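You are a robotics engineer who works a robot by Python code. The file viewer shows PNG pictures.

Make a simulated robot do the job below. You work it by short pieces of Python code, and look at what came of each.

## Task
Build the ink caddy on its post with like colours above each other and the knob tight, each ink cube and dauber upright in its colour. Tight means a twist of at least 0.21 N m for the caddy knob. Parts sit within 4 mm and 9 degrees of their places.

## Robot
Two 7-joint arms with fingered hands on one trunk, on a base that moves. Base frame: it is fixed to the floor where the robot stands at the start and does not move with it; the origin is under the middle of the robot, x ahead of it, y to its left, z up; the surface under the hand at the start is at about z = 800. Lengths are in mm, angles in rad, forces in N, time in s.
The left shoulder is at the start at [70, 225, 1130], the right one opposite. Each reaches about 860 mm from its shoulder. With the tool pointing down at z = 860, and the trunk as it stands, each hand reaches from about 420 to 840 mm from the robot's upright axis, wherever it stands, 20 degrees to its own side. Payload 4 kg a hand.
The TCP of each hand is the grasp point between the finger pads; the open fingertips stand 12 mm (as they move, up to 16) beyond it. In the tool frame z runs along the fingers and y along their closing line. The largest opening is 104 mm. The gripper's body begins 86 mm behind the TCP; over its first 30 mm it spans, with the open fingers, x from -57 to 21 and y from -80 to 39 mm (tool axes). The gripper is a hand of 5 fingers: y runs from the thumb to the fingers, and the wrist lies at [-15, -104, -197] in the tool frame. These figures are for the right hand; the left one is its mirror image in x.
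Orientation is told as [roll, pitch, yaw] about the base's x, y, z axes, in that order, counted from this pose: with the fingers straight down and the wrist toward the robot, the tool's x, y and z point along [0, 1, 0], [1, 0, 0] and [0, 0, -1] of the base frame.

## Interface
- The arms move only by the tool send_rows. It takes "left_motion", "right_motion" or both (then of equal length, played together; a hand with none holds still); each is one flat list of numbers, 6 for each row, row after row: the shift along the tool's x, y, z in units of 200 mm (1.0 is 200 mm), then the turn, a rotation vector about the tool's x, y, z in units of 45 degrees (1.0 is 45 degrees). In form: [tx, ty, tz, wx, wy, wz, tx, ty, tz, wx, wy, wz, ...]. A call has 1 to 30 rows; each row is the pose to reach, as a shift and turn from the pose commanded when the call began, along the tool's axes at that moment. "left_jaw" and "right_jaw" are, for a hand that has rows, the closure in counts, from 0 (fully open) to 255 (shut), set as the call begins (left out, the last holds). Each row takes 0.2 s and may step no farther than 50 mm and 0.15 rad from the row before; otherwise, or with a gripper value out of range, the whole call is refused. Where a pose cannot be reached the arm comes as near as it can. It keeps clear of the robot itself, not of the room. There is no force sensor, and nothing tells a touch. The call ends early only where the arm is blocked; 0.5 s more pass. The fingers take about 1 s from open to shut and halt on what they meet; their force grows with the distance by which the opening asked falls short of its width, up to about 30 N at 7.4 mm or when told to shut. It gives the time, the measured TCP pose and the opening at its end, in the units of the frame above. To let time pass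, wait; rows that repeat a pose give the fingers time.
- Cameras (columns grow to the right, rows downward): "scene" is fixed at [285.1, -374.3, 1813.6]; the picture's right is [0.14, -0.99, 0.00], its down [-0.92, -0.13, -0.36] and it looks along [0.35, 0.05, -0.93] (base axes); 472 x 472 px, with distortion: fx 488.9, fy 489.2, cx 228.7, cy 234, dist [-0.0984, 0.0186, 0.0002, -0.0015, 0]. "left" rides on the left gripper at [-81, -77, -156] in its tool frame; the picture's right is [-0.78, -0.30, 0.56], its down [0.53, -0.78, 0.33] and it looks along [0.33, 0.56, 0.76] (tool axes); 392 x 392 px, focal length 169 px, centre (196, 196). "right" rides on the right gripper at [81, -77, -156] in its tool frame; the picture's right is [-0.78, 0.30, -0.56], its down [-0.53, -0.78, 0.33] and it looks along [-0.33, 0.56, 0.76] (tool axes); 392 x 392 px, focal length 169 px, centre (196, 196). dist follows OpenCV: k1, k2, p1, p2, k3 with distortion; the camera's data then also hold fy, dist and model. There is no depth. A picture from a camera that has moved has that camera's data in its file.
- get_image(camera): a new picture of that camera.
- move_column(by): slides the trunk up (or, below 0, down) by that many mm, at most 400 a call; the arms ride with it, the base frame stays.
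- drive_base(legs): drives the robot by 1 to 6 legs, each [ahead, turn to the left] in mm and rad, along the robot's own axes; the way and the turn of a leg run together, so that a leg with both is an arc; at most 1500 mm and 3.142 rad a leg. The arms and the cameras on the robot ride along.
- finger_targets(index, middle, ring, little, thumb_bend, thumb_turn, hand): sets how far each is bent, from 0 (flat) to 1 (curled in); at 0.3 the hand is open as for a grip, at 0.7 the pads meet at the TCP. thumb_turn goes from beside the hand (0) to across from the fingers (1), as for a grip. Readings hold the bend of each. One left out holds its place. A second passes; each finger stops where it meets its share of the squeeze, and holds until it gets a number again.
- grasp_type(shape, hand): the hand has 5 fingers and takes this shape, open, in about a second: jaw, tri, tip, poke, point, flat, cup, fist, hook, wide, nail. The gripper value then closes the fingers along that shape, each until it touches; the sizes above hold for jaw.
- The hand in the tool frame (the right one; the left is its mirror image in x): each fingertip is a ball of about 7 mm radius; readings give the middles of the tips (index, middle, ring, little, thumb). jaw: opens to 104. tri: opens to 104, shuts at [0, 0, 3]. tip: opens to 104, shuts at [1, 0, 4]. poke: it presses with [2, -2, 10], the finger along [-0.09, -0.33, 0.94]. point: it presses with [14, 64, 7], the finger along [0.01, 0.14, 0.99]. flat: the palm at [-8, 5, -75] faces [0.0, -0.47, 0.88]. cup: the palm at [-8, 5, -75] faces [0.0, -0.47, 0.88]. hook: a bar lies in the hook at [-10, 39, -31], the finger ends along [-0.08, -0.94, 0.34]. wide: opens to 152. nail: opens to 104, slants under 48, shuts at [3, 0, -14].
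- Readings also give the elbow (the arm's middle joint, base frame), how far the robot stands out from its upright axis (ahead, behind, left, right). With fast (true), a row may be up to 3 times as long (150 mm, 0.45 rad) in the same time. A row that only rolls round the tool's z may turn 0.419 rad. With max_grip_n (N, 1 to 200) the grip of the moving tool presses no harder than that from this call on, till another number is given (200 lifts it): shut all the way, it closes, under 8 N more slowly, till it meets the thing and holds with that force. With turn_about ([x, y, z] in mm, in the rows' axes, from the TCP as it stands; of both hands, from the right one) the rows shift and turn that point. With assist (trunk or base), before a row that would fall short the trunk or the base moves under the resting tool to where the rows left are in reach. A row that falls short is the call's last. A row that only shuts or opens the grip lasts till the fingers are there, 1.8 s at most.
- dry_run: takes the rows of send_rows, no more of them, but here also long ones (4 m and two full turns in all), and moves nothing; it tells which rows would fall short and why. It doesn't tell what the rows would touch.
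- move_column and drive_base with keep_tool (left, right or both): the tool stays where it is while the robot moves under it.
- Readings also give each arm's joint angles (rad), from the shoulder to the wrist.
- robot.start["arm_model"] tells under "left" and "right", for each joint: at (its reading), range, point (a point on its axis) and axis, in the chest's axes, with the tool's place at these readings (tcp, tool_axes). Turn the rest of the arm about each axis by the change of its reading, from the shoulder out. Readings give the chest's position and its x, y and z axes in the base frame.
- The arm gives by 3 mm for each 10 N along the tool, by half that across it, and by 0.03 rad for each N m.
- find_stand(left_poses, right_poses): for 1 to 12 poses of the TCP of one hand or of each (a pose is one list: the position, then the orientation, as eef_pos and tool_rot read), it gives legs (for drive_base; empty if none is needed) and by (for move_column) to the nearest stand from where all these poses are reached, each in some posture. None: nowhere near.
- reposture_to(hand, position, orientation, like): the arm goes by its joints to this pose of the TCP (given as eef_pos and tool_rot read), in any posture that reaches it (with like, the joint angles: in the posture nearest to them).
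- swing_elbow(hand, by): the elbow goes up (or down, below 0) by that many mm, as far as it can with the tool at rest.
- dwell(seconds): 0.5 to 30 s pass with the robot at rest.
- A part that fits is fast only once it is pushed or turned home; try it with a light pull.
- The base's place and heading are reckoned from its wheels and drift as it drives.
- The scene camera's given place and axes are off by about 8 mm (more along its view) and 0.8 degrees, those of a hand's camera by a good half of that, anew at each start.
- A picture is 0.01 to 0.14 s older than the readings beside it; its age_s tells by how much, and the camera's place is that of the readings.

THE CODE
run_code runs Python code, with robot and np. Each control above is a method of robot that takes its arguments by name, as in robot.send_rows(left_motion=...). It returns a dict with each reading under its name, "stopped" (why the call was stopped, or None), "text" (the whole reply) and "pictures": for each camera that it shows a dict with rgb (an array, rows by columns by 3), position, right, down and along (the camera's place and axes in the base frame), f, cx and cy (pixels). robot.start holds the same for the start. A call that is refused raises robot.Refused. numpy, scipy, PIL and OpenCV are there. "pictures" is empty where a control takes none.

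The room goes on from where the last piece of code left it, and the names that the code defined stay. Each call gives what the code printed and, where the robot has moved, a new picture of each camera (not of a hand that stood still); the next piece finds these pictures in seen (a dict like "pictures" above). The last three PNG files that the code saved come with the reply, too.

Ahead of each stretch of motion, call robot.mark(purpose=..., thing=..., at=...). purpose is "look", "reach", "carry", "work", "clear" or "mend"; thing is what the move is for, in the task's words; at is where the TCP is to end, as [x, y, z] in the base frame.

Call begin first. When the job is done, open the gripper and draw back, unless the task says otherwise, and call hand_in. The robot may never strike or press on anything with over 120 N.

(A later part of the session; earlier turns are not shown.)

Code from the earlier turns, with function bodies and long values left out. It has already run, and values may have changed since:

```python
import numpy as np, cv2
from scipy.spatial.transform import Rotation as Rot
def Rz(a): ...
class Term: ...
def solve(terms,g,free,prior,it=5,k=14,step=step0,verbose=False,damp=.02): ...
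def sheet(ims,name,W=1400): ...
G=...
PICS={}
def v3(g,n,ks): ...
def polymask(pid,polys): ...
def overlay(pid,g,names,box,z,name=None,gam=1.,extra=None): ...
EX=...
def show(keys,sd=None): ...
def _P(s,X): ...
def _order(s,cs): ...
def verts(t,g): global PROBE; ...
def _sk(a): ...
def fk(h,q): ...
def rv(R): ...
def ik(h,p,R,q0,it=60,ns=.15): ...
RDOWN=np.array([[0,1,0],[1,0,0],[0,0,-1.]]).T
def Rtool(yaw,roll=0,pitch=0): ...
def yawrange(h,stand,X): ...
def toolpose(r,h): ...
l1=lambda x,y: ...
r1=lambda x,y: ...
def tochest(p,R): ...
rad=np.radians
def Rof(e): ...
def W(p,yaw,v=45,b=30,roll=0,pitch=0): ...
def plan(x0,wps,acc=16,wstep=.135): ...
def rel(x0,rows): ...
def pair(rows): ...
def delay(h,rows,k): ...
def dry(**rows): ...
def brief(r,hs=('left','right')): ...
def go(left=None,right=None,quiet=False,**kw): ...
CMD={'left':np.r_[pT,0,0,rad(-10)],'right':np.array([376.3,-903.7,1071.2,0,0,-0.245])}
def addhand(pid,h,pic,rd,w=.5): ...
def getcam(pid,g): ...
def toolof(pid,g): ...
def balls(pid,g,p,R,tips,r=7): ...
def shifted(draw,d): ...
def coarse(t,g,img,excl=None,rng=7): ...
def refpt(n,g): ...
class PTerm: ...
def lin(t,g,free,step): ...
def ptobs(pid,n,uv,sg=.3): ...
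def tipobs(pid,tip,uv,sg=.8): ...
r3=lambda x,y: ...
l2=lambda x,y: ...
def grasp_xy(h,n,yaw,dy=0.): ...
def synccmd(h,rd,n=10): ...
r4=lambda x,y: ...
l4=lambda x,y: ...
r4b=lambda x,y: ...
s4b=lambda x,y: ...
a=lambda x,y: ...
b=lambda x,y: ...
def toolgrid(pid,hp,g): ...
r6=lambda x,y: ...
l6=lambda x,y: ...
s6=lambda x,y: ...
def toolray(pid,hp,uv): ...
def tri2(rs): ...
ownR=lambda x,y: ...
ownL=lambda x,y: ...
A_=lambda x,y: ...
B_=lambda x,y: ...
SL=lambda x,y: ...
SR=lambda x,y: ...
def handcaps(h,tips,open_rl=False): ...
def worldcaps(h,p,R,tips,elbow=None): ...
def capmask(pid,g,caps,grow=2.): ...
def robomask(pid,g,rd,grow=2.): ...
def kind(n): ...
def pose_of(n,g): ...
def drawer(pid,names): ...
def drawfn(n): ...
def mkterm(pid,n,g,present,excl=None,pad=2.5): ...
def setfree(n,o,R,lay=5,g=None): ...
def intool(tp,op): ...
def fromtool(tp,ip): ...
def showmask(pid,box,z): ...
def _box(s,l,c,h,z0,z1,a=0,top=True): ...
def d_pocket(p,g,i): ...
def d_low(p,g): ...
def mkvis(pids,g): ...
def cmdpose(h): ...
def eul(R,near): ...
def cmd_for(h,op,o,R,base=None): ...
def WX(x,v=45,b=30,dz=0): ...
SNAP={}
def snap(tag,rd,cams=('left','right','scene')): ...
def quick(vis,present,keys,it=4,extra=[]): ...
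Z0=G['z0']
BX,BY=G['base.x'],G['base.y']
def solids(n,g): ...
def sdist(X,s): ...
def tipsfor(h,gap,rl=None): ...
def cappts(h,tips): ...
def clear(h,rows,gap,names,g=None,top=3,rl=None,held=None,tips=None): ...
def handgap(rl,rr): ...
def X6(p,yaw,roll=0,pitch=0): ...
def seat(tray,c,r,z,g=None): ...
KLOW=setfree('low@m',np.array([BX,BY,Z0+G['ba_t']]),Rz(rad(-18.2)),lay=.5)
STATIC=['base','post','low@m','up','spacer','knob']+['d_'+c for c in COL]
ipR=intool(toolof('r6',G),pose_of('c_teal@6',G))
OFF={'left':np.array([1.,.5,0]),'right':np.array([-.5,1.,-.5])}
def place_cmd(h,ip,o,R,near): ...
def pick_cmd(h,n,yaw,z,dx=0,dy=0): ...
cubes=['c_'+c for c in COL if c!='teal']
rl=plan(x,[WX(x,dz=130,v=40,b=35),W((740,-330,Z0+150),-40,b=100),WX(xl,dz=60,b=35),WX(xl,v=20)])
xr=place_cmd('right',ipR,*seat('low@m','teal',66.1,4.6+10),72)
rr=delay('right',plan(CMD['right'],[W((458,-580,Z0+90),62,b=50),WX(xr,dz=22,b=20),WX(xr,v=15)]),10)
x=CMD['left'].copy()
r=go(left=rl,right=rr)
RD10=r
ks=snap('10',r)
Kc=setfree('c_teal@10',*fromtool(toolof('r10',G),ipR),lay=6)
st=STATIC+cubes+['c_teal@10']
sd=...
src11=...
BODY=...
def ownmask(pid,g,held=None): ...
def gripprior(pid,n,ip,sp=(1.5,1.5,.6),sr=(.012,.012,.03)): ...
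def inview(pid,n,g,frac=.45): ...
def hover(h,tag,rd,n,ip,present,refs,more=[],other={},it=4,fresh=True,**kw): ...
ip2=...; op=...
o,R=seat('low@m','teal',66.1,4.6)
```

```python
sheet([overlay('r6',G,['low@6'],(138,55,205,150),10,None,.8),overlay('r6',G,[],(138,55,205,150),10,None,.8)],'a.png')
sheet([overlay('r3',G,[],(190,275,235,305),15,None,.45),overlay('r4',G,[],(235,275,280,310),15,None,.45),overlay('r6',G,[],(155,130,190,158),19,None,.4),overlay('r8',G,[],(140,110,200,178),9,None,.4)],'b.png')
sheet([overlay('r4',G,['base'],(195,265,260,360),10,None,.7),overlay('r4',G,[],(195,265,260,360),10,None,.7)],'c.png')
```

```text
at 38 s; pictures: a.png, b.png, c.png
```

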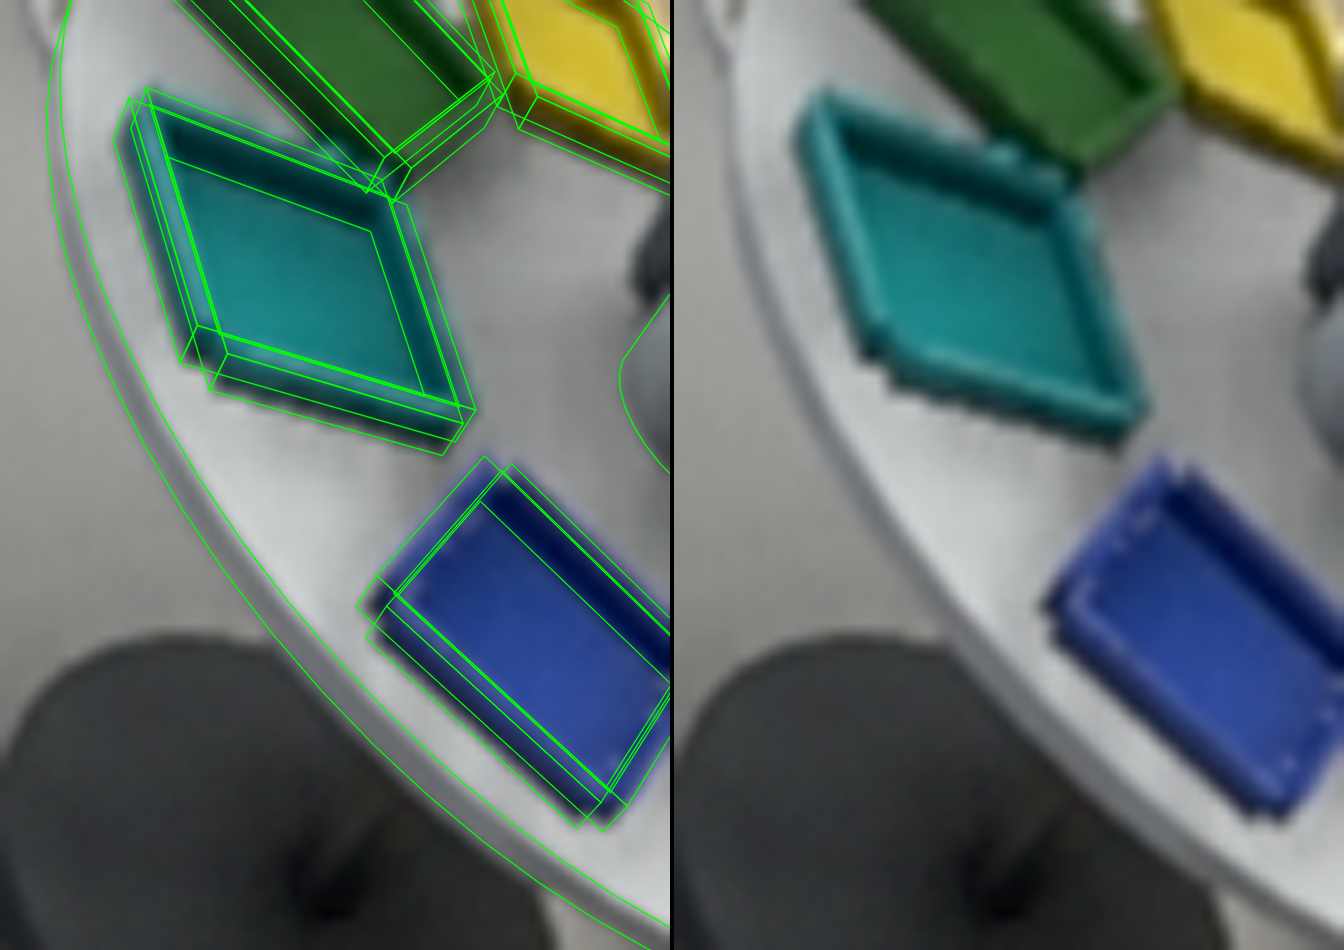

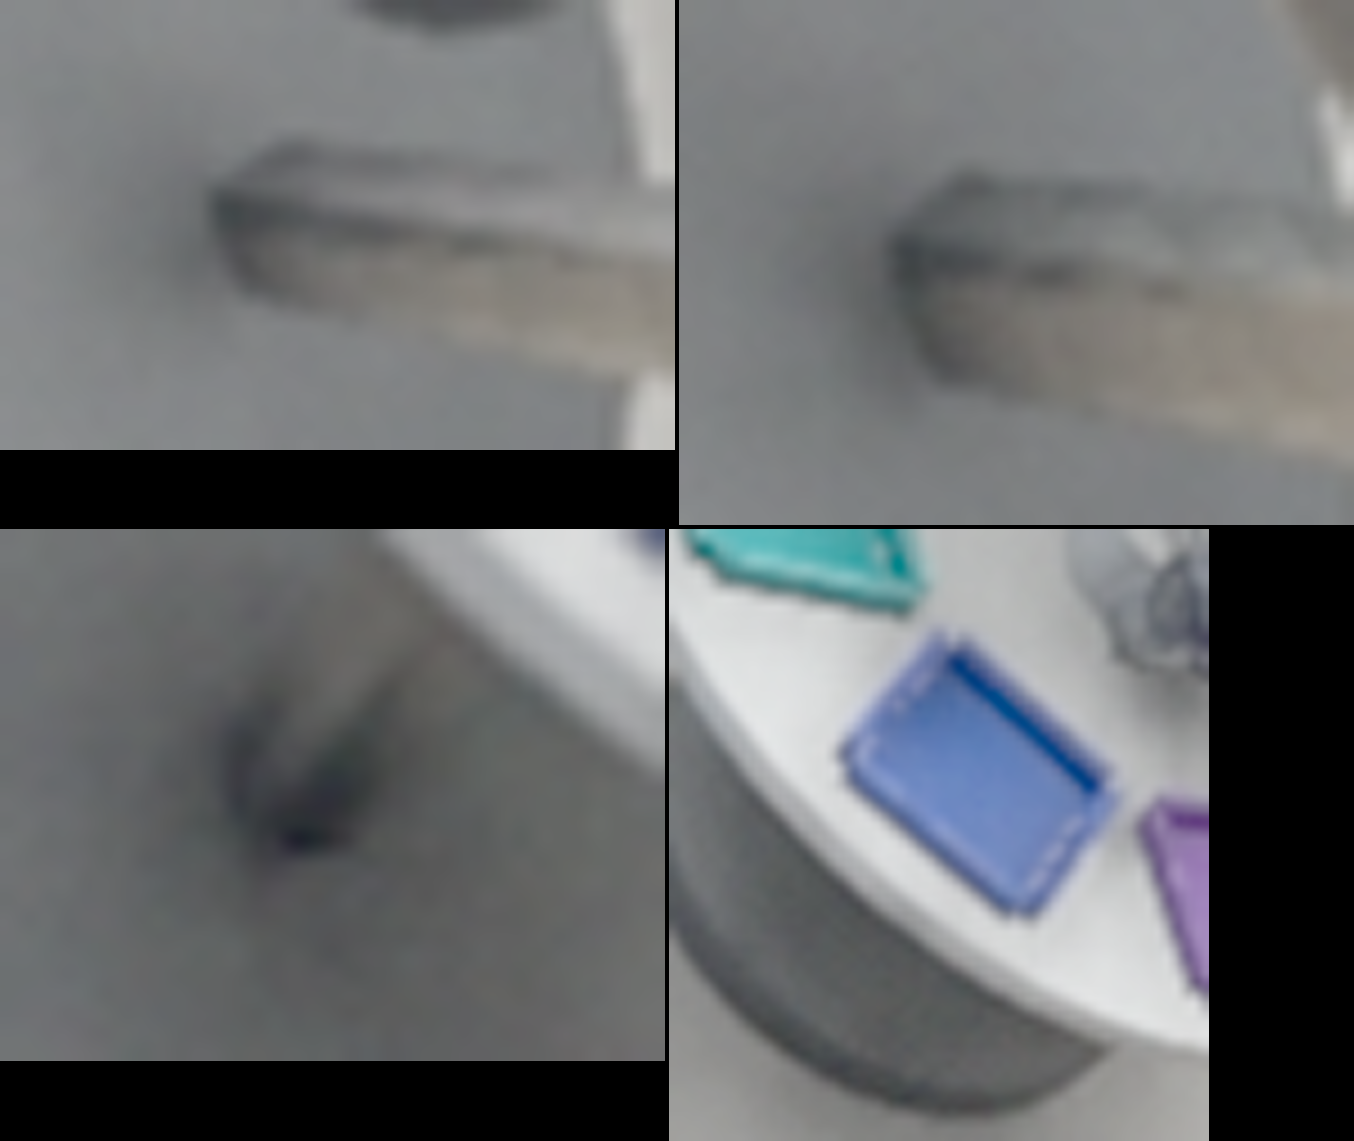

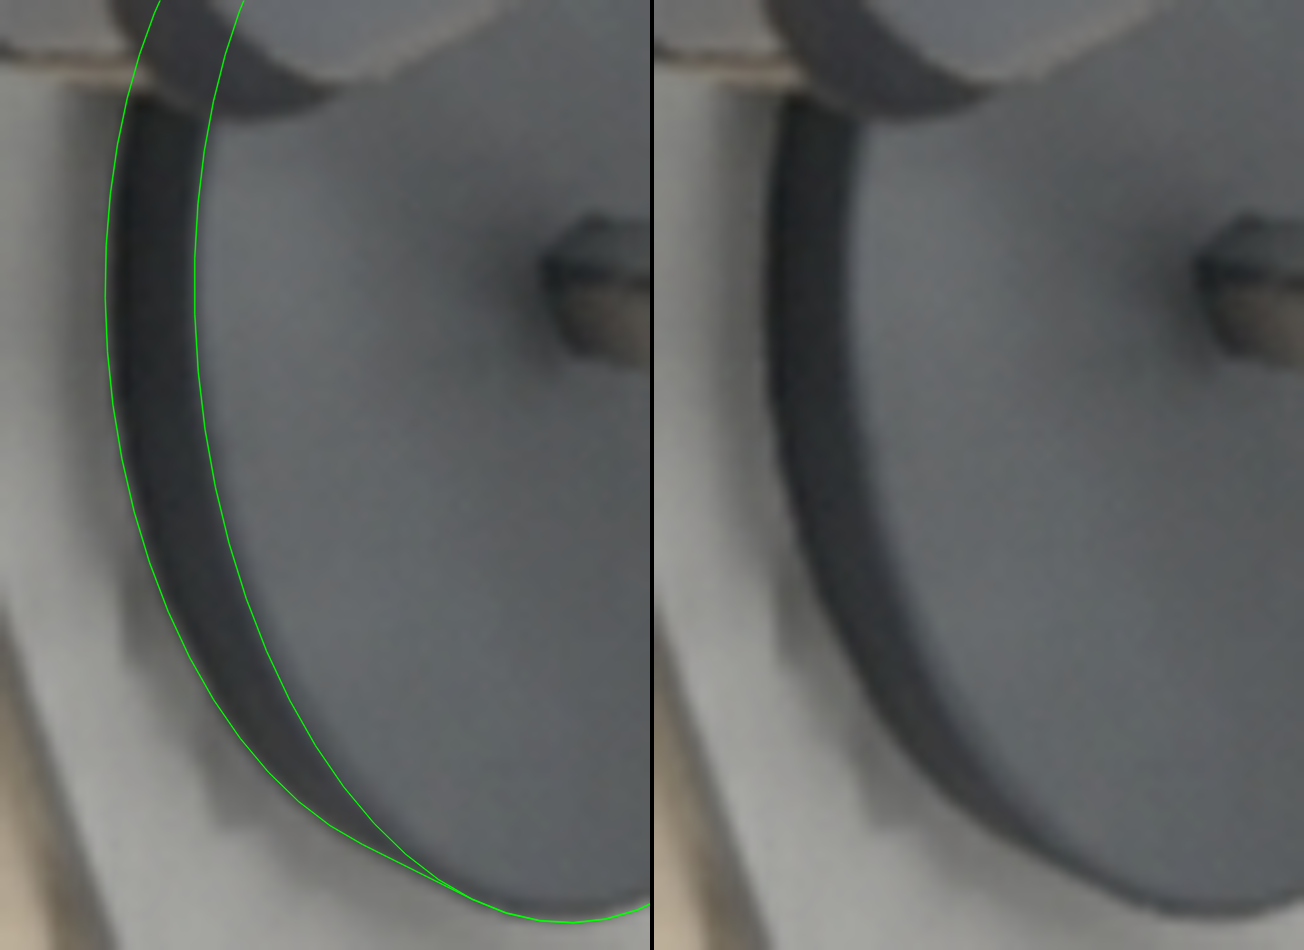

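```python
g=dict(G); g['po_from']=G['ba_t']
for p in ('r3','r4','s1','s0','l1','r0'):
    g['po_from']=G['ba_t']+1
    t=Term(PICS[p]['img'],drawer(p,['post']),g,['post/p'],pad=2.5,excl=EX[p]|(np.hypot(*(np.indices(EX[p].shape)[::-1]-getcam(p,g)([BX,BY,Z0+17])[0][:,None,None]))>(14 if p[0]=='r' and p!='r0' else 7)),sig='sig_'+PICS[p]['cam'])
    if t.ok: sd=solve([t],g,['po_from'],{},it=8,damp=.001); print(p,g['po_from'],sd)
g['po_from']=G['ba_t']
sheet([overlay('r3',g,['post'],(190,275,235,305),15,None,.45),overlay('r4',g,['post'],(235,275,280,310),15,None,.45),overlay('r3',g,['post'],(230,280,265,310),18,None,.8),overlay('r3',g,[],(230,280,265,310),18,None,.8)],'b.png')
```

```text
r3 16.760143140060237 {'po_from': np.float64(10.5)}
r4 16.760143140060237 {'po_from': np.float64(10.5)}
s1 16.760143140060237 {'po_from': np.float64(10.5)}
s0 16.760143140060237 {'po_from': np.float64(10.5)}
l1 16.760143140060237 {'po_from': np.float64(10.5)}
r0 16.760143140060237 {'po_from': np.float64(10.5)}
at 38 s; pictures: b.png
```

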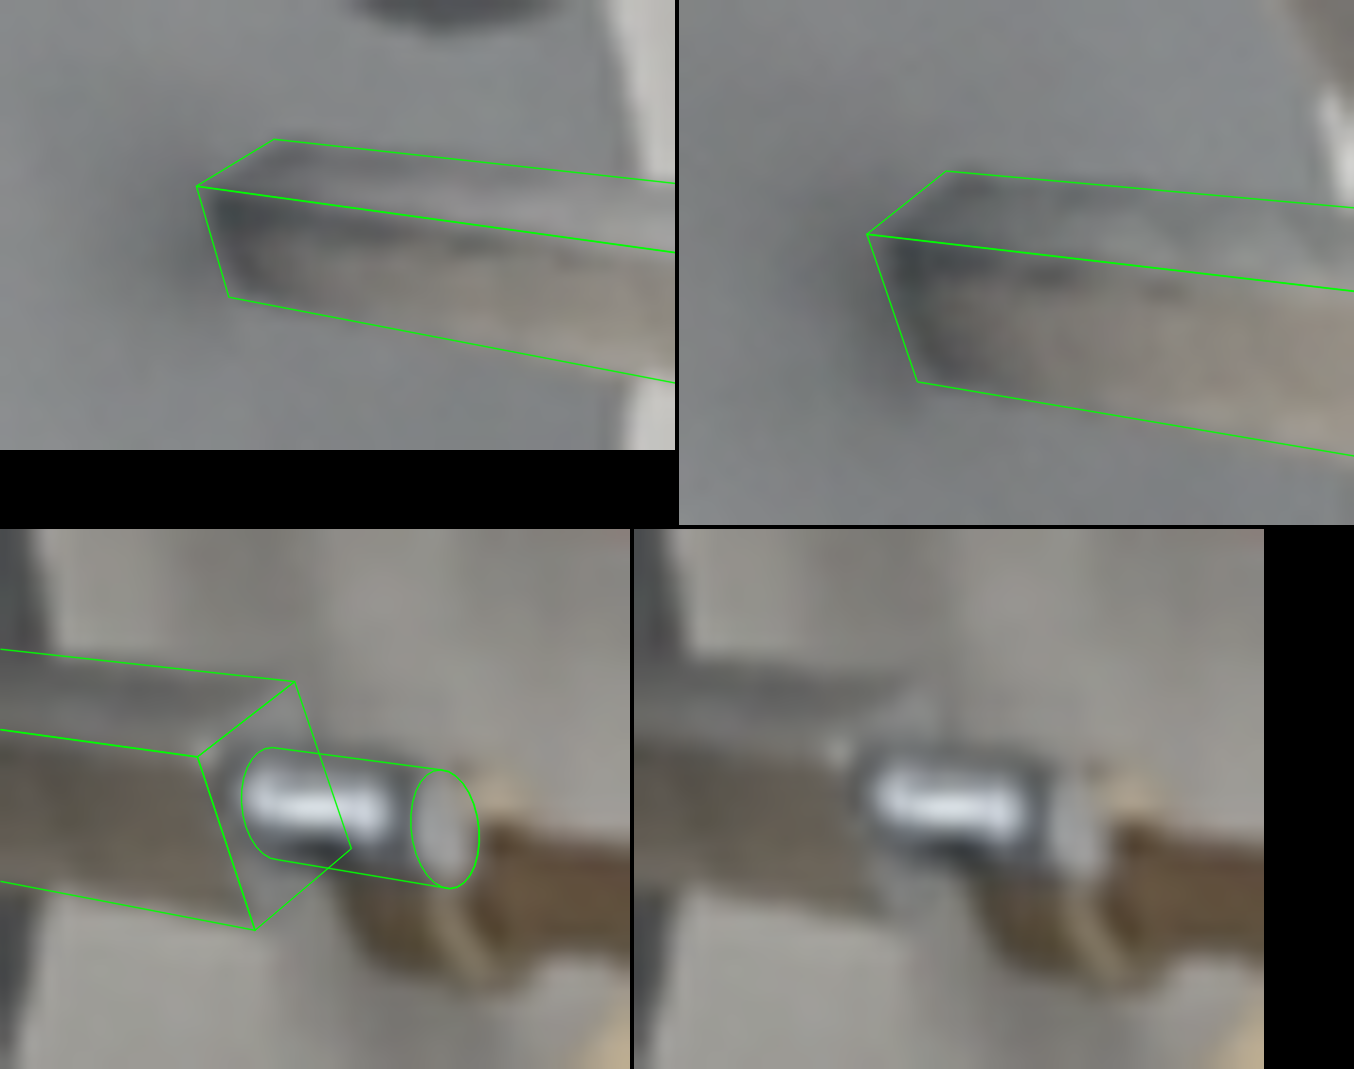

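```python
G['ba_top']=18.1
def setdown(h,op,o,R,press=.3,ktilt=.5,v=6):
    """rows that centre a held thing over its seat o,R and lower it"""
    k=np.round(rv(op[1]@R.T)[2]/(np.pi/2)); Rt=R@Rz(k*np.pi/2); w=rv(Rt@op[1].T); w[:2]*=ktilt
    x=cmd_for(h,op,o-[0,0,press],Rot.from_rotvec(w).as_matrix()@op[1]); d=CMD[h][2]-x[2]
    print('  correction',(x-CMD[h])[:3],np.degrees(x-CMD[h])[3:])
    n=max(2,int(np.ceil(d/v))+1); zs=d*(1-np.r_[.18,np.linspace(.18,1,n)[1:]])
    return np.array([x+[0,0,z,0,0,0] for z in zs])
rr=setdown('right',op,*seat('low@m','teal',66.1,4.7),press=0)
robot.mark(purpose='carry',thing='teal ink cube into its pocket (left hand grips the yellow cube)',at=list(map(float,rr[-1][:3])))
r=go(left=CMD['left'][None],right=rr,left_jaw=255); RD11=r
op,ip3=hover('right','11',r,'c_teal',ip2,STATIC+cubes,['low@m','d_purple','spacer'])
o,R=seat('low@m','teal',66.1,4.7); print('cube-seat',op[0]-o,(np.degrees(rv(op[1]@R.T)[2])+45)%90-45)
sheet([overlay('r11',G,[],(160,190,230,270),10,None,.7)],'a.png',1500)
```

```text
correction [-3.16 -0.29 -8.04] [-1.35  0.35  1.51]
t 38.9 stopped: None chest z 1130.0
  left [822.4, -223.0, 826.4] err [-1.31  1.14  0.46] rot err mrad [-4.  0. -1.] gap 26.9 bend [0.62, 0.61, 0.95, 0.96, 0.57, 1.0] 
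     tips [[-9.0, 18.2, 4.2], [8.8, 18.5, 3.9], [0.2, -24.7, 3.1]] q [0.937, 0.791, -0.953, 1.55, 0.705, -1.199, 0.766]
  right [490.9, -525.8, 849.7] err [2.74 0.28 1.97] rot err mrad [-0. -2.  4.] gap 23.8 bend [0.61, 0.62, 1.0, 1.0, 0.6, 1.0] 
     tips [[8.7, 18.9, 3.4], [-8.9, 18.6, 3.5], [0.3, -20.9, 3.3]] q [0.787, 0.812, -0.934, 2.131, 1.41, -1.244, -0.482]
r11 camera-reading [-2.48 -0.93 -0.93] [ 0.45  2.1  -2.48]
r11:low@m:15 r11:d_purple:11 r11:spacer:10 r11:c_teal@11:9
right tool-cmd [ 0.89 -0.19  1.52] pic err [-0.65 -0.05 -0.03] [ 0.5   0.25 -2.46]
  held in tool [ 2.3  -0.28 17.17] turned in grip (deg) [-1.37  0.53  0.26] tilt [2.45 1.3 ]
cube-seat [-1.22  0.43  1.88] -0.14002118967383126
at 39 s; pictures: scene, right, left, a.png
```

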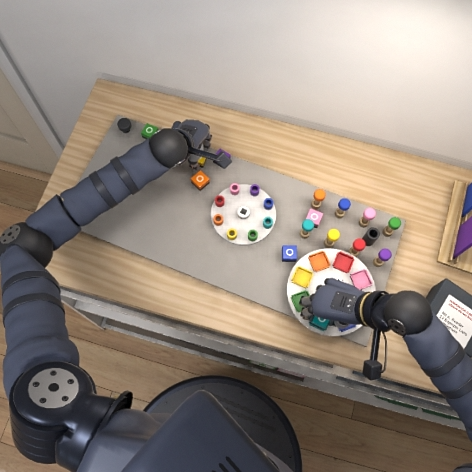

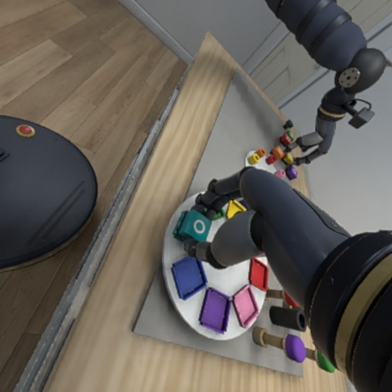

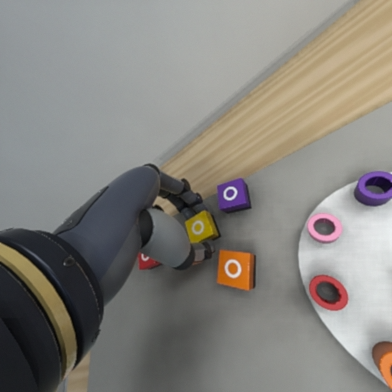

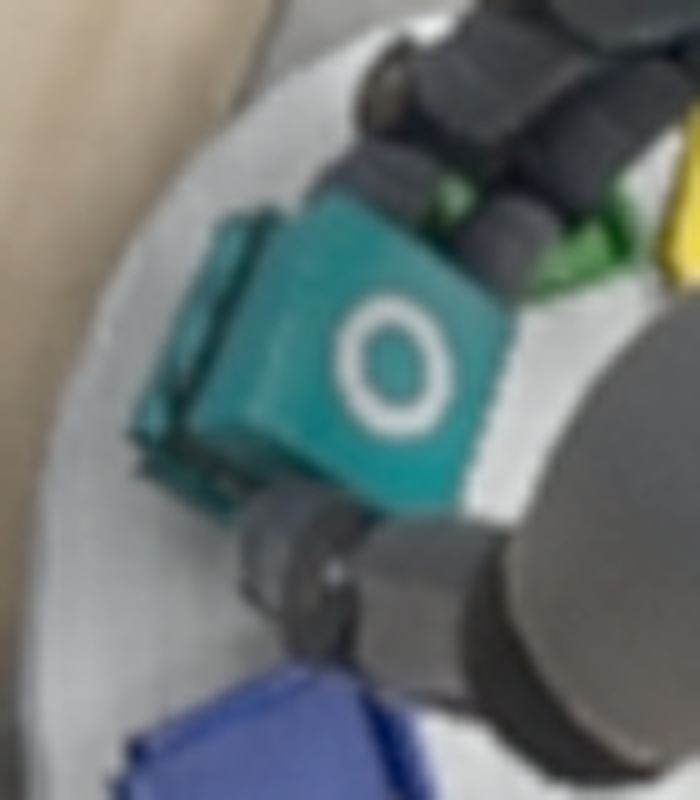

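```python
setfree('c_teal@m',*seat('low@m','teal',66.1,4.7),lay=2); done=['c_teal@m']; cubes.remove('c_yellow'); cubes.remove('c_blue')
OFF['right']=np.array([0,.5,0.])
for yaw,dx,dy,gap in ((7,0,0,38),(7,-1.5,-1,38),(7,-2,-1.5,37),(10,-2,-1.5,37),(3,-2,-1.5,37),(97,1.5,-1,38),(97,2,-1.5,37)):
    x=pick_cmd('right','c_blue',yaw,19,dx,dy); x[:3]+=OFF['right']; print(yaw,dx,dy,gap,clear('right',x,gap,STATIC+cubes+done,top=4),clear('right',x,gap,['c_blue']))
```

```text
7 0 0 38 low@m/t3:-0.3 d_teal/m1:3.9 d_yellow/l1:27.7 up/i2:30.4 c_blue/t3:2.9 printer/wrist:219.3 rack/palm:269.8
7 -1.5 -1 38 low@m/t3:1.5 d_teal/m1:5.4 up/i2:28.6 d_yellow/l1:28.7 c_blue/t3:1.9 printer/wrist:221.0 rack/palm:271.3
7 -2 -1.5 37 low@m/t3:2.4 d_teal/m1:5.9 up/i2:28.2 d_yellow/l1:29.0 c_blue/t3:0.9 printer/wrist:221.6 rack/palm:271.9
10 -2 -1.5 37 low@m/t3:1.1 d_teal/r1:7.8 up/i2:27.3 d_yellow/l1:29.0 c_blue/t3:0.9 printer/wrist:219.2 rack/palm:273.0
3 -2 -1.5 37 d_teal/m1:2.5 low@m/t3:4.1 d_yellow/l1:29.3 up/i2:29.6 c_blue/t3:0.7 printer/wrist:225.0 rack/palm:270.5
97 1.5 -1 38 low@m/t3:0.8 d_teal/l2:12.1 up/m2:28.5 base/t2:31.3 c_blue/t3:1.9 printer/cam:190.6 rack/wrist:214.4
97 2 -1.5 37 low@m/t3:1.7 d_teal/l2:12.4 up/m2:28.1 base/t2:32.2 c_blue/t3:0.9 printer/cam:191.1 rack/wrist:214.8
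at 39 s; pictures: none, as the robot has not moved
```

```python
xr=pick_cmd('right','c_blue',5,19,-2.3,-.8)
x=CMD['right']; rr=plan(x,[WX(x,dz=42,v=25,b=18),W((520,-445,Z0+80),35,b=50),WX(xr,dz=50,b=15),WX(xr,dz=24,v=15)])
x=CMD['left']; rl=plan(x,[WX(x,dz=60,v=25,b=35),W((720,-200,Z0+115),-18)])
print(len(rl),len(rr),handgap(rl,rr),handgap(rl[-1],xr),clear('right',rr,37,STATIC+cubes+done+['c_blue'],top=5),dry(left=rl,right=rr))
robot.mark(purpose='clear',thing='teal ink cube',at=list(map(float,CMD['right'][:3])))
r=go(right=CMD['right'][None],right_jaw=158); print(r['left_finger_gap'],r['left_fingertips'])
```

```text
7 14 (113, 11, 'cam', 'cam') (129, 0, 'cam', 'cam') c_teal@m/t3:3.1 d_teal/m2:6.6 low@m/m3:10.4 post/l1:11.6 c_blue/t3:13.7 every row is in reach
left fingertips at the last pose, as now bent (base frame): [[734.0, -214.0, 918.0], [740.0, -197.0, 918.0], [721.0, -174.0, 978.0], [723.0, -163.0, 984.0], [696.0, -192.0, 919.0]]
right fingertips at the last pose, as now bent (base frame): [[642.0, -440.0, 847.0], [643.0, -458.0, 846.0], [622.0, -476.0, 916.0], [623.0, -488.0, 921.0], [603.0, -451.0, 847.0]]
t 40.4 stopped: None chest z 1130.0
  right [489.5, -526.4, 848.2] err [ 1.34 -0.32  0.47] rot err mrad [ 4. -3.  1.] gap 39.2 bend [0.55, 0.55, 0.96, 0.97, 0.56, 1.0] 
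     tips [[8.7, 26.3, 4.0], [-8.3, 26.5, 4.3], [0.0, -27.1, 2.3]] q [0.785, 0.812, -0.934, 2.129, 1.41, -1.244, -0.482]
23.4 [[-8.8, 17.3, 5.1], [8.8, 18.5, 3.9], [24.0, -5.4, -66.1], [36.8, -6.6, -69.7], [0.2, -22.2, 3.2]]
at 40 s; pictures: scene, right, left
```

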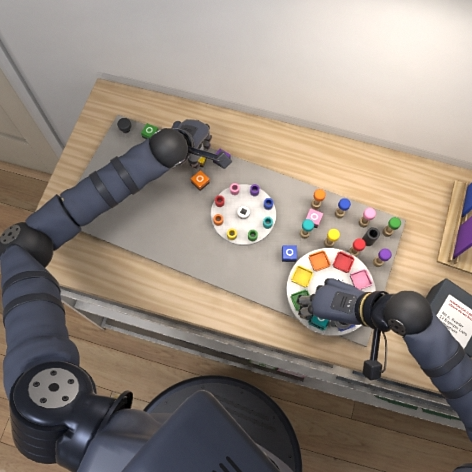

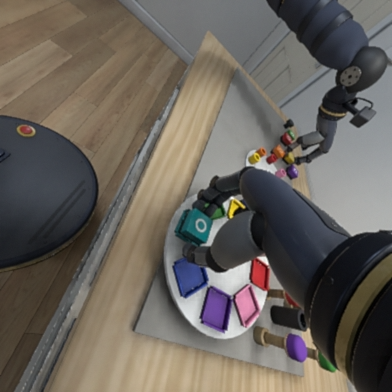

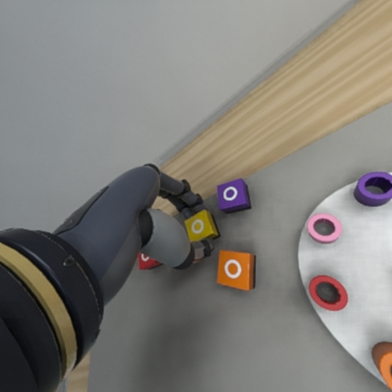

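```python
RD12=r
KT=[k for k in G if k.startswith('c_teal@m.')]
hover('right','12',r,None,None,STATIC+cubes+done+['c_blue'],['low@m','d_purple','spacer','c_teal@m'],more=KLOW+KT,other={'s':['low@m']},it=6)
print(pose_of('c_teal@m',G)[0]-seat('low@m','teal',66.1,4.7)[0])
sheet([overlay('r12',G,['low@m','c_teal@m','d_purple','spacer'],(150,160,330,370),5,None,.8),overlay('s12',G,['low@m'],(280,240,390,345),5,None,.8)],'a.png',1500)
```

```text
r12 camera-reading [-2.12 -1.63 -0.99] [-2.12  0.72  0.44]
r12:low@m:16 r12:d_purple:13 r12:spacer:11 r12:c_teal@m:6 s12:low@m:14
right tool-cmd [ 0.78 -1.22 -0.11] pic err [ 0.47 -0.16 -0.13] [-2.51  0.62  0.75]
low@m.x 552.68±0.06, low@m.y -545.36±0.04, low@m.z 825.09±0.08, low@m.a -17.39±0.03, low@m.tx 0.20±0.06, low@m.ty -0.06±0.05, c_teal@m.x 488.86±0.31, c_teal@m.y -525.21±0.21, c_teal@m.z 830.51±0.37, c_teal@m.a 163.36±0.33, c_teal@m.tx 2.01±0.40, c_teal@m.ty 2.06±0.29
[-0.74  0.41  0.72]
at 40 s; pictures: a.png
```

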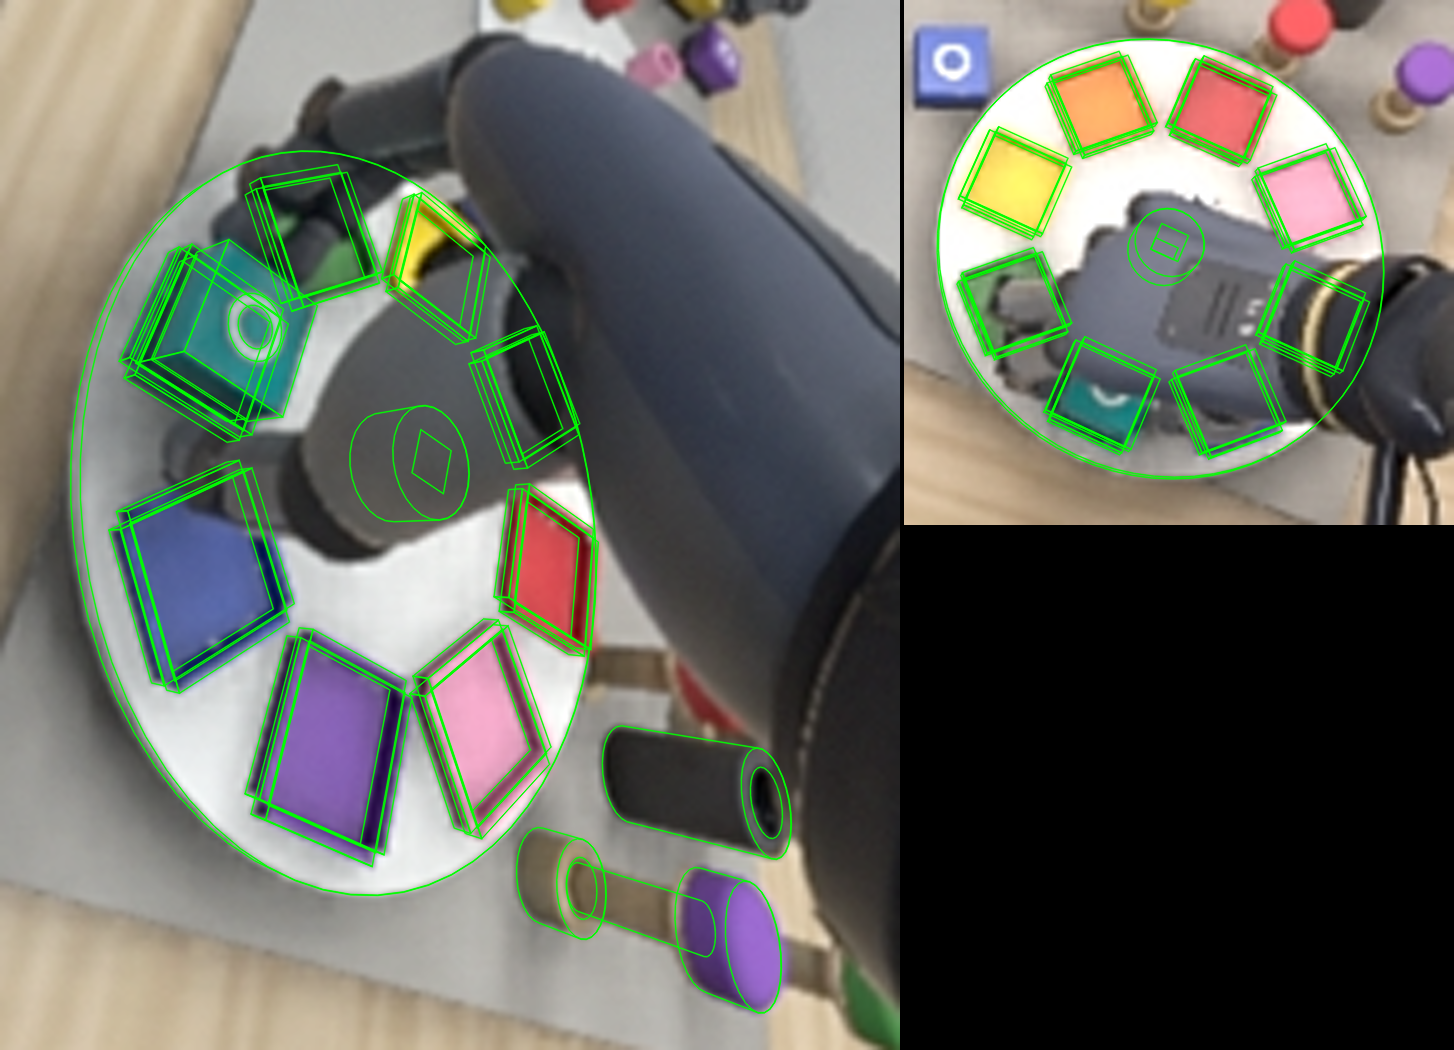

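```python
setfree('c_teal@m',pose_of('c_teal@m',G)[0],Rz(G['c_teal@m.a']),lay=2)
G['low@m.tx']=G['low@m.ty']=0.; G['low@m.z']=825.4; G['low@m.x']=552.4; G['low@m.y']=-545.45
xr=pick_cmd('right','c_blue',5,19,-2.3,-.3)
x=CMD['right']; rr=plan(x,[WX(x,dz=42,v=25,b=18),W((520,-445,Z0+80),35,b=50),WX(xr,dz=50,b=15),WX(xr,dz=20,v=15)])
ipL=intool(toolof('l10',G),pose_of('c_yellow',G))
robot.mark(purpose='reach',thing='blue ink cube (left hand lifts the yellow cube)',at=list(map(float,xr[:3])))
r=go(left=rl,right=rr,right_jaw=165); RD13=r
hover('right','13',r,None,None,STATIC+cubes+done+['c_blue'],['low@m','c_blue','up','c_teal@m'])
tp=toolof('r13',G); print('cube in tool',intool(tp,pose_of('c_blue',G))[0])
xa=np.r_[tp[0],eul(tp[1],0)]; xa[2]=Z0+19
print(clear('right',xa,0,STATIC+cubes+done+['c_blue'],top=4,tips=r['right_fingertips']))
```

```text
t 43.7 stopped: None chest z 1128.8
  left [721.4, -200.3, 922.1] err [ 1.4  -0.3  -0.34] rot err mrad [0. 1. 1.] gap 23.4 bend [0.62, 0.62, 1.0, 1.0, 0.58, 1.0] 
     tips [[-8.8, 17.3, 5.1], [8.8, 18.5, 3.9], [0.2, -22.2, 3.2]] q [0.96, 1.091, -0.857, 2.019, 0.962, -1.339, 0.735]
  right [623.3, -449.9, 846.5] err [-0.52  0.33  0.06] rot err mrad [-1.  3. -3.] gap 37.2 bend [0.56, 0.56, 0.95, 0.96, 0.56, 1.0] 
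     tips [[8.7, 26.3, 4.0], [-9.1, 26.3, 3.5], [0.0, -27.1, 2.3]] q [0.899, 0.311, -1.094, 1.909, 0.476, -1.573, 0.894]
r13 camera-reading [ 0.16 -1.45 -1.43] [-0.7   0.34 -1.55]
r13:low@m:13 r13:c_blue:8 r13:up:11
right tool-cmd [-0.27  0.38 -0.29] pic err [0.13 0.71 0.37] [ 2.88  2.79 -0.83]
cube in tool [-1.78 -0.59 38.71]
low@m/t3:2.1 c_blue/t3:3.2 d_teal/m1:4.0 up/i2:29.2
at 44 s; pictures: scene, right, left
```

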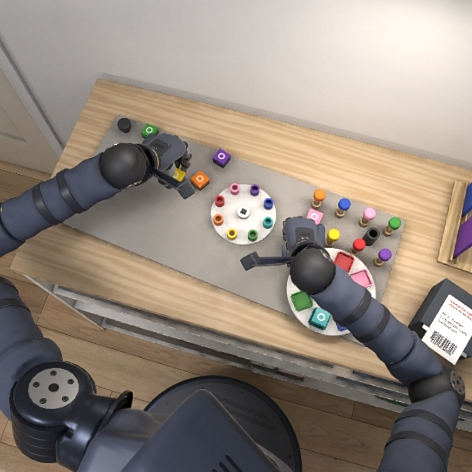

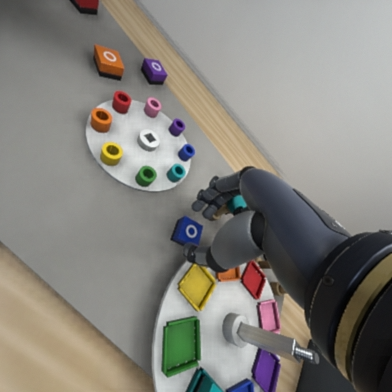

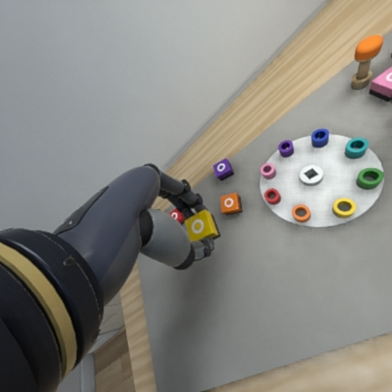

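```python
rr=plan(CMD['right'],[WX(CMD['right']+[0.2,0.2,-20,0,0,0],v=12)],acc=10)
robot.mark(purpose='reach',thing='blue ink cube',at=list(map(float,rr[-1][:3])))
r=go(right=rr); RD14=r
r=go(right=CMD['right'][None],right_jaw=255); RD15=r
def nominal_ip(h,n,rd):
    p,R=intool(cmdpose(h),pose_of(n,G)); T=np.array(rd[h+'_fingertips'])
    p[1]=((T[0][1]+T[1][1])/2+T[4][1])/2+.7
    return p,R
ipR=nominal_ip('right','c_blue',r); print(ipR[0])
CUBEPTS=np.array([[a*15,b*15,z] for a in(-1,0,1) for b in(-1,0,1) for z in(-3,19)])
xr=place_cmd('right',ipR,*seat('low@m','blue',66.1,5.4+9),27); print(xr)
x=CMD['right']; rr=plan(x,[WX(x+[1,1,0,0,0,0],dz=62,v=22,b=22),W((510,-452,Z0+84),32,b=50),W((468,-540,Z0+84),42,b=35),WX(xr,dz=28,b=15),WX(xr,v=15)])
print(len(rr),handgap(CMD['left'],rr),clear('right',rr,25,STATIC+cubes+done,top=5,held=CUBEPTS),dry(right=rr))
```

```text
t 44.7 stopped: None chest z 1128.8
  right [624.5, -450.7, 825.8] err [ 0.48 -0.67 -0.64] rot err mrad [-1.  3. -3.] gap 37.2 bend [0.56, 0.56, 0.95, 0.96, 0.56, 1.0] 
     tips [[8.7, 26.3, 4.0], [-9.1, 26.3, 3.5], [0.0, -27.1, 2.3]] q [0.867, 0.318, -1.112, 1.885, 0.445, -1.524, 0.89]
t 45.6 stopped: None chest z 1128.8
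  right [624.6, -450.9, 826.0] err [ 0.58 -0.87 -0.44] rot err mrad [-1.  3. -3.] gap 26.6 bend [0.6, 0.6, 0.95, 0.96, 0.58, 1.0] 
     tips [[8.7, 18.3, 4.2], [-9.3, 20.3, 3.7], [0.2, -24.7, 2.7]] q [0.867, 0.318, -1.112, 1.885, 0.445, -1.524, 0.89]
[-1.48 -2.   19.  ]
[ 495.   -574.39  858.8     0.      0.      0.44]
13 (109, 2, 'cam', 'cam') d_teal/m1:4.6 low@m/held:4.7 post/m1:6.7 c_teal@m/held:10.6 base/held:16.4 every row is in reach
right fingertips at the last pose, as now bent (base frame): [[508.0, -559.0, 855.0], [517.0, -574.0, 855.0], [499.0, -600.0, 915.0], [503.0, -611.0, 921.0], [475.0, -584.0, 856.0]]
at 46 s; pictures: scene, right
```

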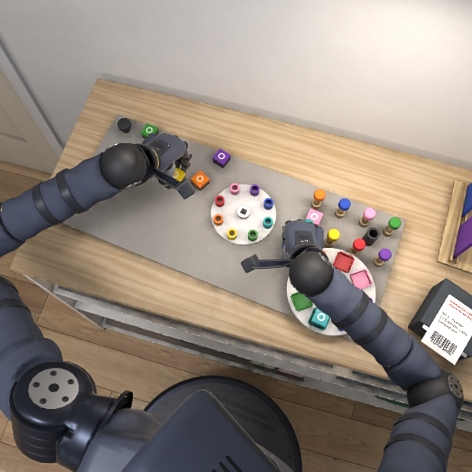

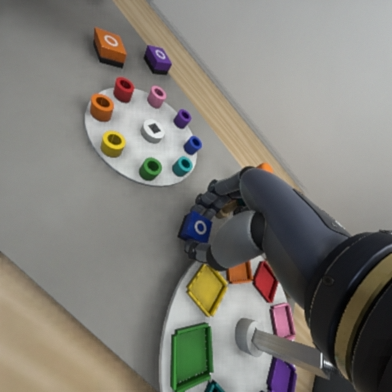

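```python
robot.mark(purpose='carry',thing='blue ink cube',at=list(map(float,xr[:3])))
r=go(right=rr); RD16=r
ipR=nominal_ip('right','c_blue',r)[0]*0+[-1.48,-1.2,18.6],ipR[1]
def cubehover(h,tag,rd,c,ip,refs,**kw):
    op,ip2=hover(h,tag,rd,'c_'+c,ip,STATIC+cubes+done,refs,sr=(.002,.002,.05),sp=(2,2,.4),it=5,**kw)
    o,R=seat('low@m',c,66.1,5.4); print('cube-seat',op[0]-o,'yaw',(np.degrees(rv(op[1]@R.T)[2])+45)%90-45); return op,ip2,o,R
op,ipR,o,R=cubehover('right','16',r,'blue',ipR,['low@m','c_teal@m','up','d_teal'])
sheet([overlay('r16',G,['low@m','c_blue@16','c_teal@m'],(120,130,280,300),6,None,.7)],'a.png',1500)
```

```text
t 48.6 stopped: None chest z 1130.0
  right [497.3, -575.4, 858.5] err [ 2.3  -1.01 -0.3 ] rot err mrad [2. 0. 0.] gap 23.3 bend [0.61, 0.6, 1.0, 1.0, 0.61, 1.0] 
     tips [[8.7, 18.3, 4.2], [-8.5, 19.6, 4.4], [0.1, -19.6, 2.8]] q [0.672, 0.939, -0.852, 2.358, 0.876, -1.281, 0.487]
r16 camera-reading [-1.01 -1.21 -0.95] [-1.15 -0.63 -1.06]
r16:low@m:14 r16:c_teal@m:11 r16:up:10 r16:d_teal:11 r16:c_blue@16:6
right tool-cmd [ 0.83 -1.16 -0.92] pic err [-0.95  0.38 -0.12] [-0.34 -3.12 -2.29]
  held in tool [-1.32  0.59 18.44] turned in grip (deg) [ 0.02  0.05 -1.25] tilt [ 0.08 -0.11]
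cube-seat [ 3.15 -0.39  8.64] yaw 1.1123551424720688
at 49 s; pictures: scene, right, a.png
```

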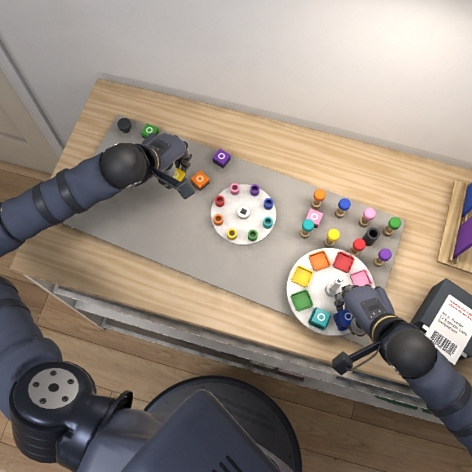

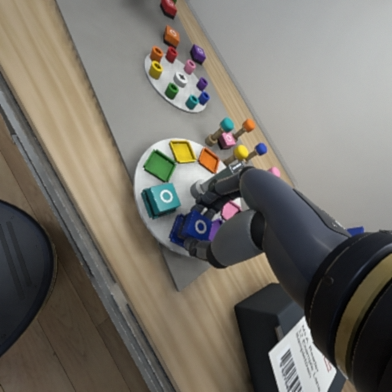

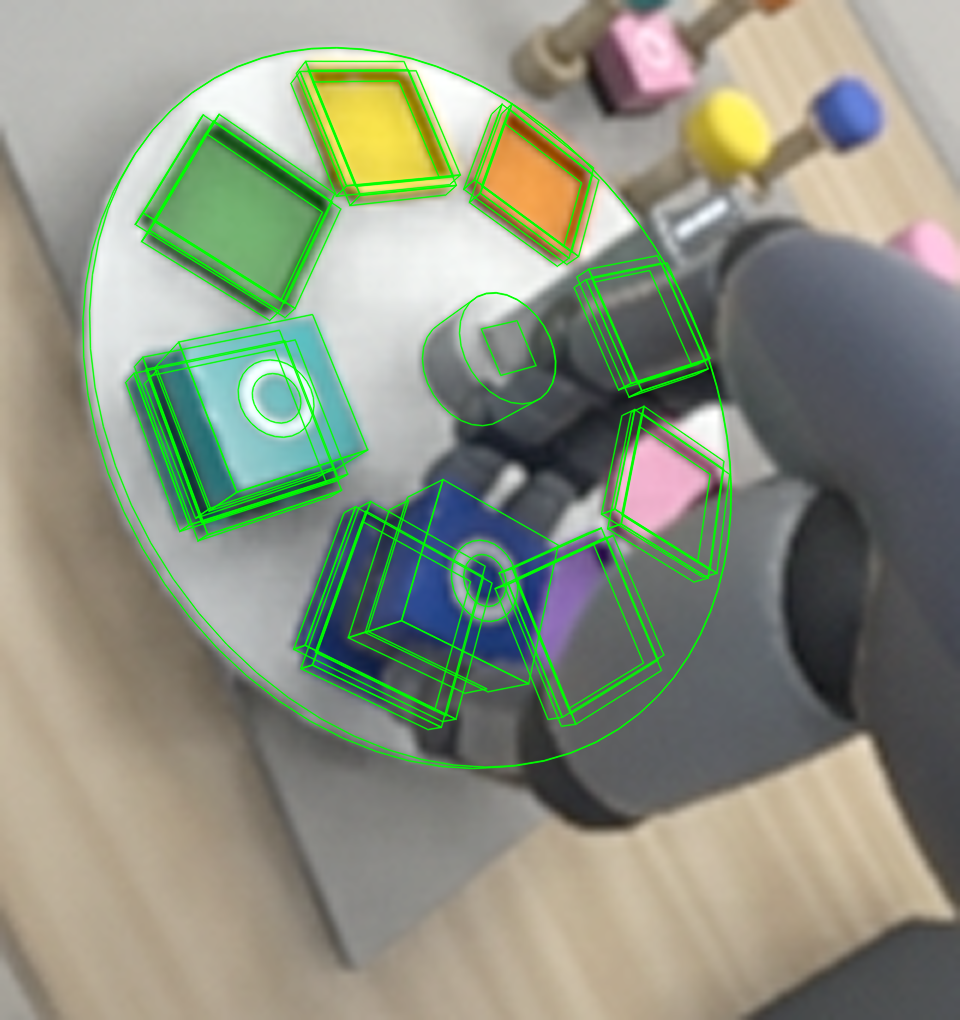

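```python
def cubedown(h,op,o,R,gain=.85):
    o2=o.copy(); o2[:2]+=(1-gain)*(op[0]-o)[:2]
    return setdown(h,op,o2,R,press=0,ktilt=1.)
rr=cubedown('right',op,o,R)
r=go(right=rr); RD17=r
op,ipR,o,R=cubehover('right','17',r,'blue',ipR,['low@m','c_teal@m','up','d_teal'])
```

```text
correction [-2.6   0.4  -8.64] [-0.03  0.13 -1.11]
t 49.4 stopped: None chest z 1130.0
  right [493.5, -574.7, 849.6] err [ 1.1  -0.71 -0.56] rot err mrad [ 2. -0.  2.] gap 23.2 bend [0.61, 0.6, 1.0, 1.0, 0.61, 1.0] 
     tips [[8.7, 18.3, 4.2], [-8.5, 19.6, 4.4], [0.1, -19.6, 2.8]] q [0.646, 0.941, -0.862, 2.365, 0.834, -1.274, 0.511]
r17 camera-reading [-0.55 -0.16 -0.09] [ 1.89  0.7  -0.81]
r17:low@m:16 r17:c_teal@m:11 r17:up:11 r17:d_teal:11 r17:c_blue@17:10
right tool-cmd [ 0.15 -0.54 -0.58] pic err [-0.71  0.3  -0.02] [-1.13 -4.36 -0.37]
  held in tool [-1.13  0.28 17.82] turned in grip (deg) [ 0.01 -0.02  1.14] tilt [ 0.   -0.06]
cube-seat [-0.53  0.64  0.96] yaw -0.9395145663224014
at 49 s; pictures: scene, right
```

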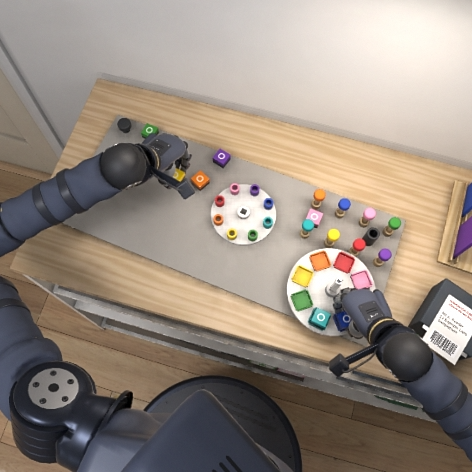

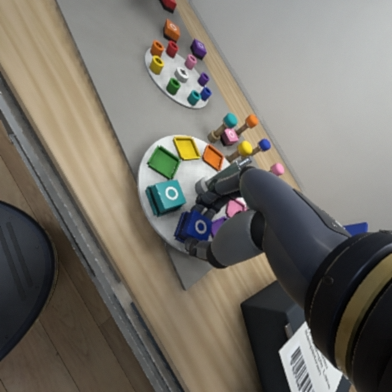

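```python
setfree('c_blue@m',o,R,lay=2); done.append('c_blue@m')
def ip_nom(h,c,yawcube_rel=0.,x=0.,z=18.3):
    return np.array([x,.2,z]),RDOWN.T@Rz(rad(yawcube_rel))
ipL=(np.array([1.0,0.,18.3]),ipL[1])
OFF['left']=np.array([1.2,.3,0])
xl=place_cmd('left',ipL,*seat('low@m','yellow',66.1,5.4+9),-18)
x=CMD['right']; rr=plan(x,[WX(x+[-4,-2,0,0,0,0],dz=48,v=22,b=22),W((465,-680,Z0+120),45,b=50),W((475,-790,Z0+125),60)])
rl=delay('left',plan(CMD['left'],[W((590,-440,Z0+110),-18,b=60),WX(xl,dz=25,b=15),WX(xl,v=15)]),2)
print(len(rl),len(rr),handgap(rl,rr),clear('right',rr,37,STATIC+cubes+done),clear('left',rl,25,STATIC+cubes+done,held=CUBEPTS),dry(left=rl,right=rr)[:60])
t=dry(left=rl,right=rr); assert t.startswith('every row')
robot.mark(purpose='clear',thing='blue ink cube',at=list(map(float,CMD['right'][:3])))
r=go(right=CMD['right'][None],right_jaw=164)
robot.mark(purpose='carry',thing='yellow ink cube',at=list(map(float,xl[:3])))
r=go(left=rl,right=rr); RD18=r
op,ipL,o,R=cubehover('left','18',r,'yellow',ipL,['low@m','c_teal@m','c_blue@m','up','d_teal'])
sheet([overlay('l18',G,['low@m','c_yellow@18','c_teal@m','c_blue@m'],(150,140,392,340),5,None,.7)],'a.png',1500)
```

```text
13 10 (191, 12, 'cam', 'i1') c_blue@m/m3:2.6 post/m1:6.7 c_teal@m/i3:11.1 low@m/held:3.9 base/held:15.7 post/held:43.7 every row is in reach
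left fingertips at the last pose, as n
t 50.9 stopped: None chest z 1130.0
  right [493.5, -574.9, 849.4] err [ 1.1  -0.91 -0.76] rot err mrad [-0. -0.  2.] gap 38.8 bend [0.56, 0.56, 0.96, 0.96, 0.54, 1.0] 
     tips [[9.6, 25.5, 3.5], [-9.2, 25.0, 4.1], [-0.1, -27.4, 2.4]] q [0.644, 0.941, -0.862, 2.365, 0.833, -1.272, 0.511]
t 54.0 stopped: None chest z 1129.9
  left [572.1, -484.1, 856.2] err [ 1.37 -0.56 -1.91] rot err mrad [-1.  5. -7.] gap 22.2 bend [0.62, 0.62, 1.0, 1.0, 0.58, 1.0] 
     tips [[-7.8, 16.0, 3.8], [9.4, 17.0, 3.4], [0.3, -23.1, 2.8]] q [1.018, 0.267, -1.278, 2.004, 0.464, -1.791, 1.339]
  right [474.5, -791.8, 931.4] err [-0.5  -1.8  -1.04] rot err mrad [-1. -1. -3.] gap 38.4 bend [0.56, 0.56, 0.95, 0.96, 0.55, 1.0] 
     tips [[8.3, 25.2, 4.0], [-9.2, 25.0, 4.1], [0.3, -25.5, 2.7]] q [0.686, 1.346, -0.557, 1.817, 1.948, -1.353, -0.935]
l18 camera-reading [1.1  0.71 0.63] [-1.22  0.38  0.42]
l18:low@m:17 l18:c_teal@m:20 l18:c_blue@m:11 l18:c_yellow@18:13
left tool-cmd [ 0.73  0.11 -0.52] pic err [-1.21  0.27  1.04] [-1.79 -5.7  13.43]
  held in tool [-0.02 -1.46 18.37] turned in grip (deg) [-0.01 -0.07  3.16] tilt [-0.2  -0.01]
cube-seat [-2.17 -0.77  8.41] yaw -2.7608503330234555
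at 54 s; pictures: scene, right, left, a.png
```

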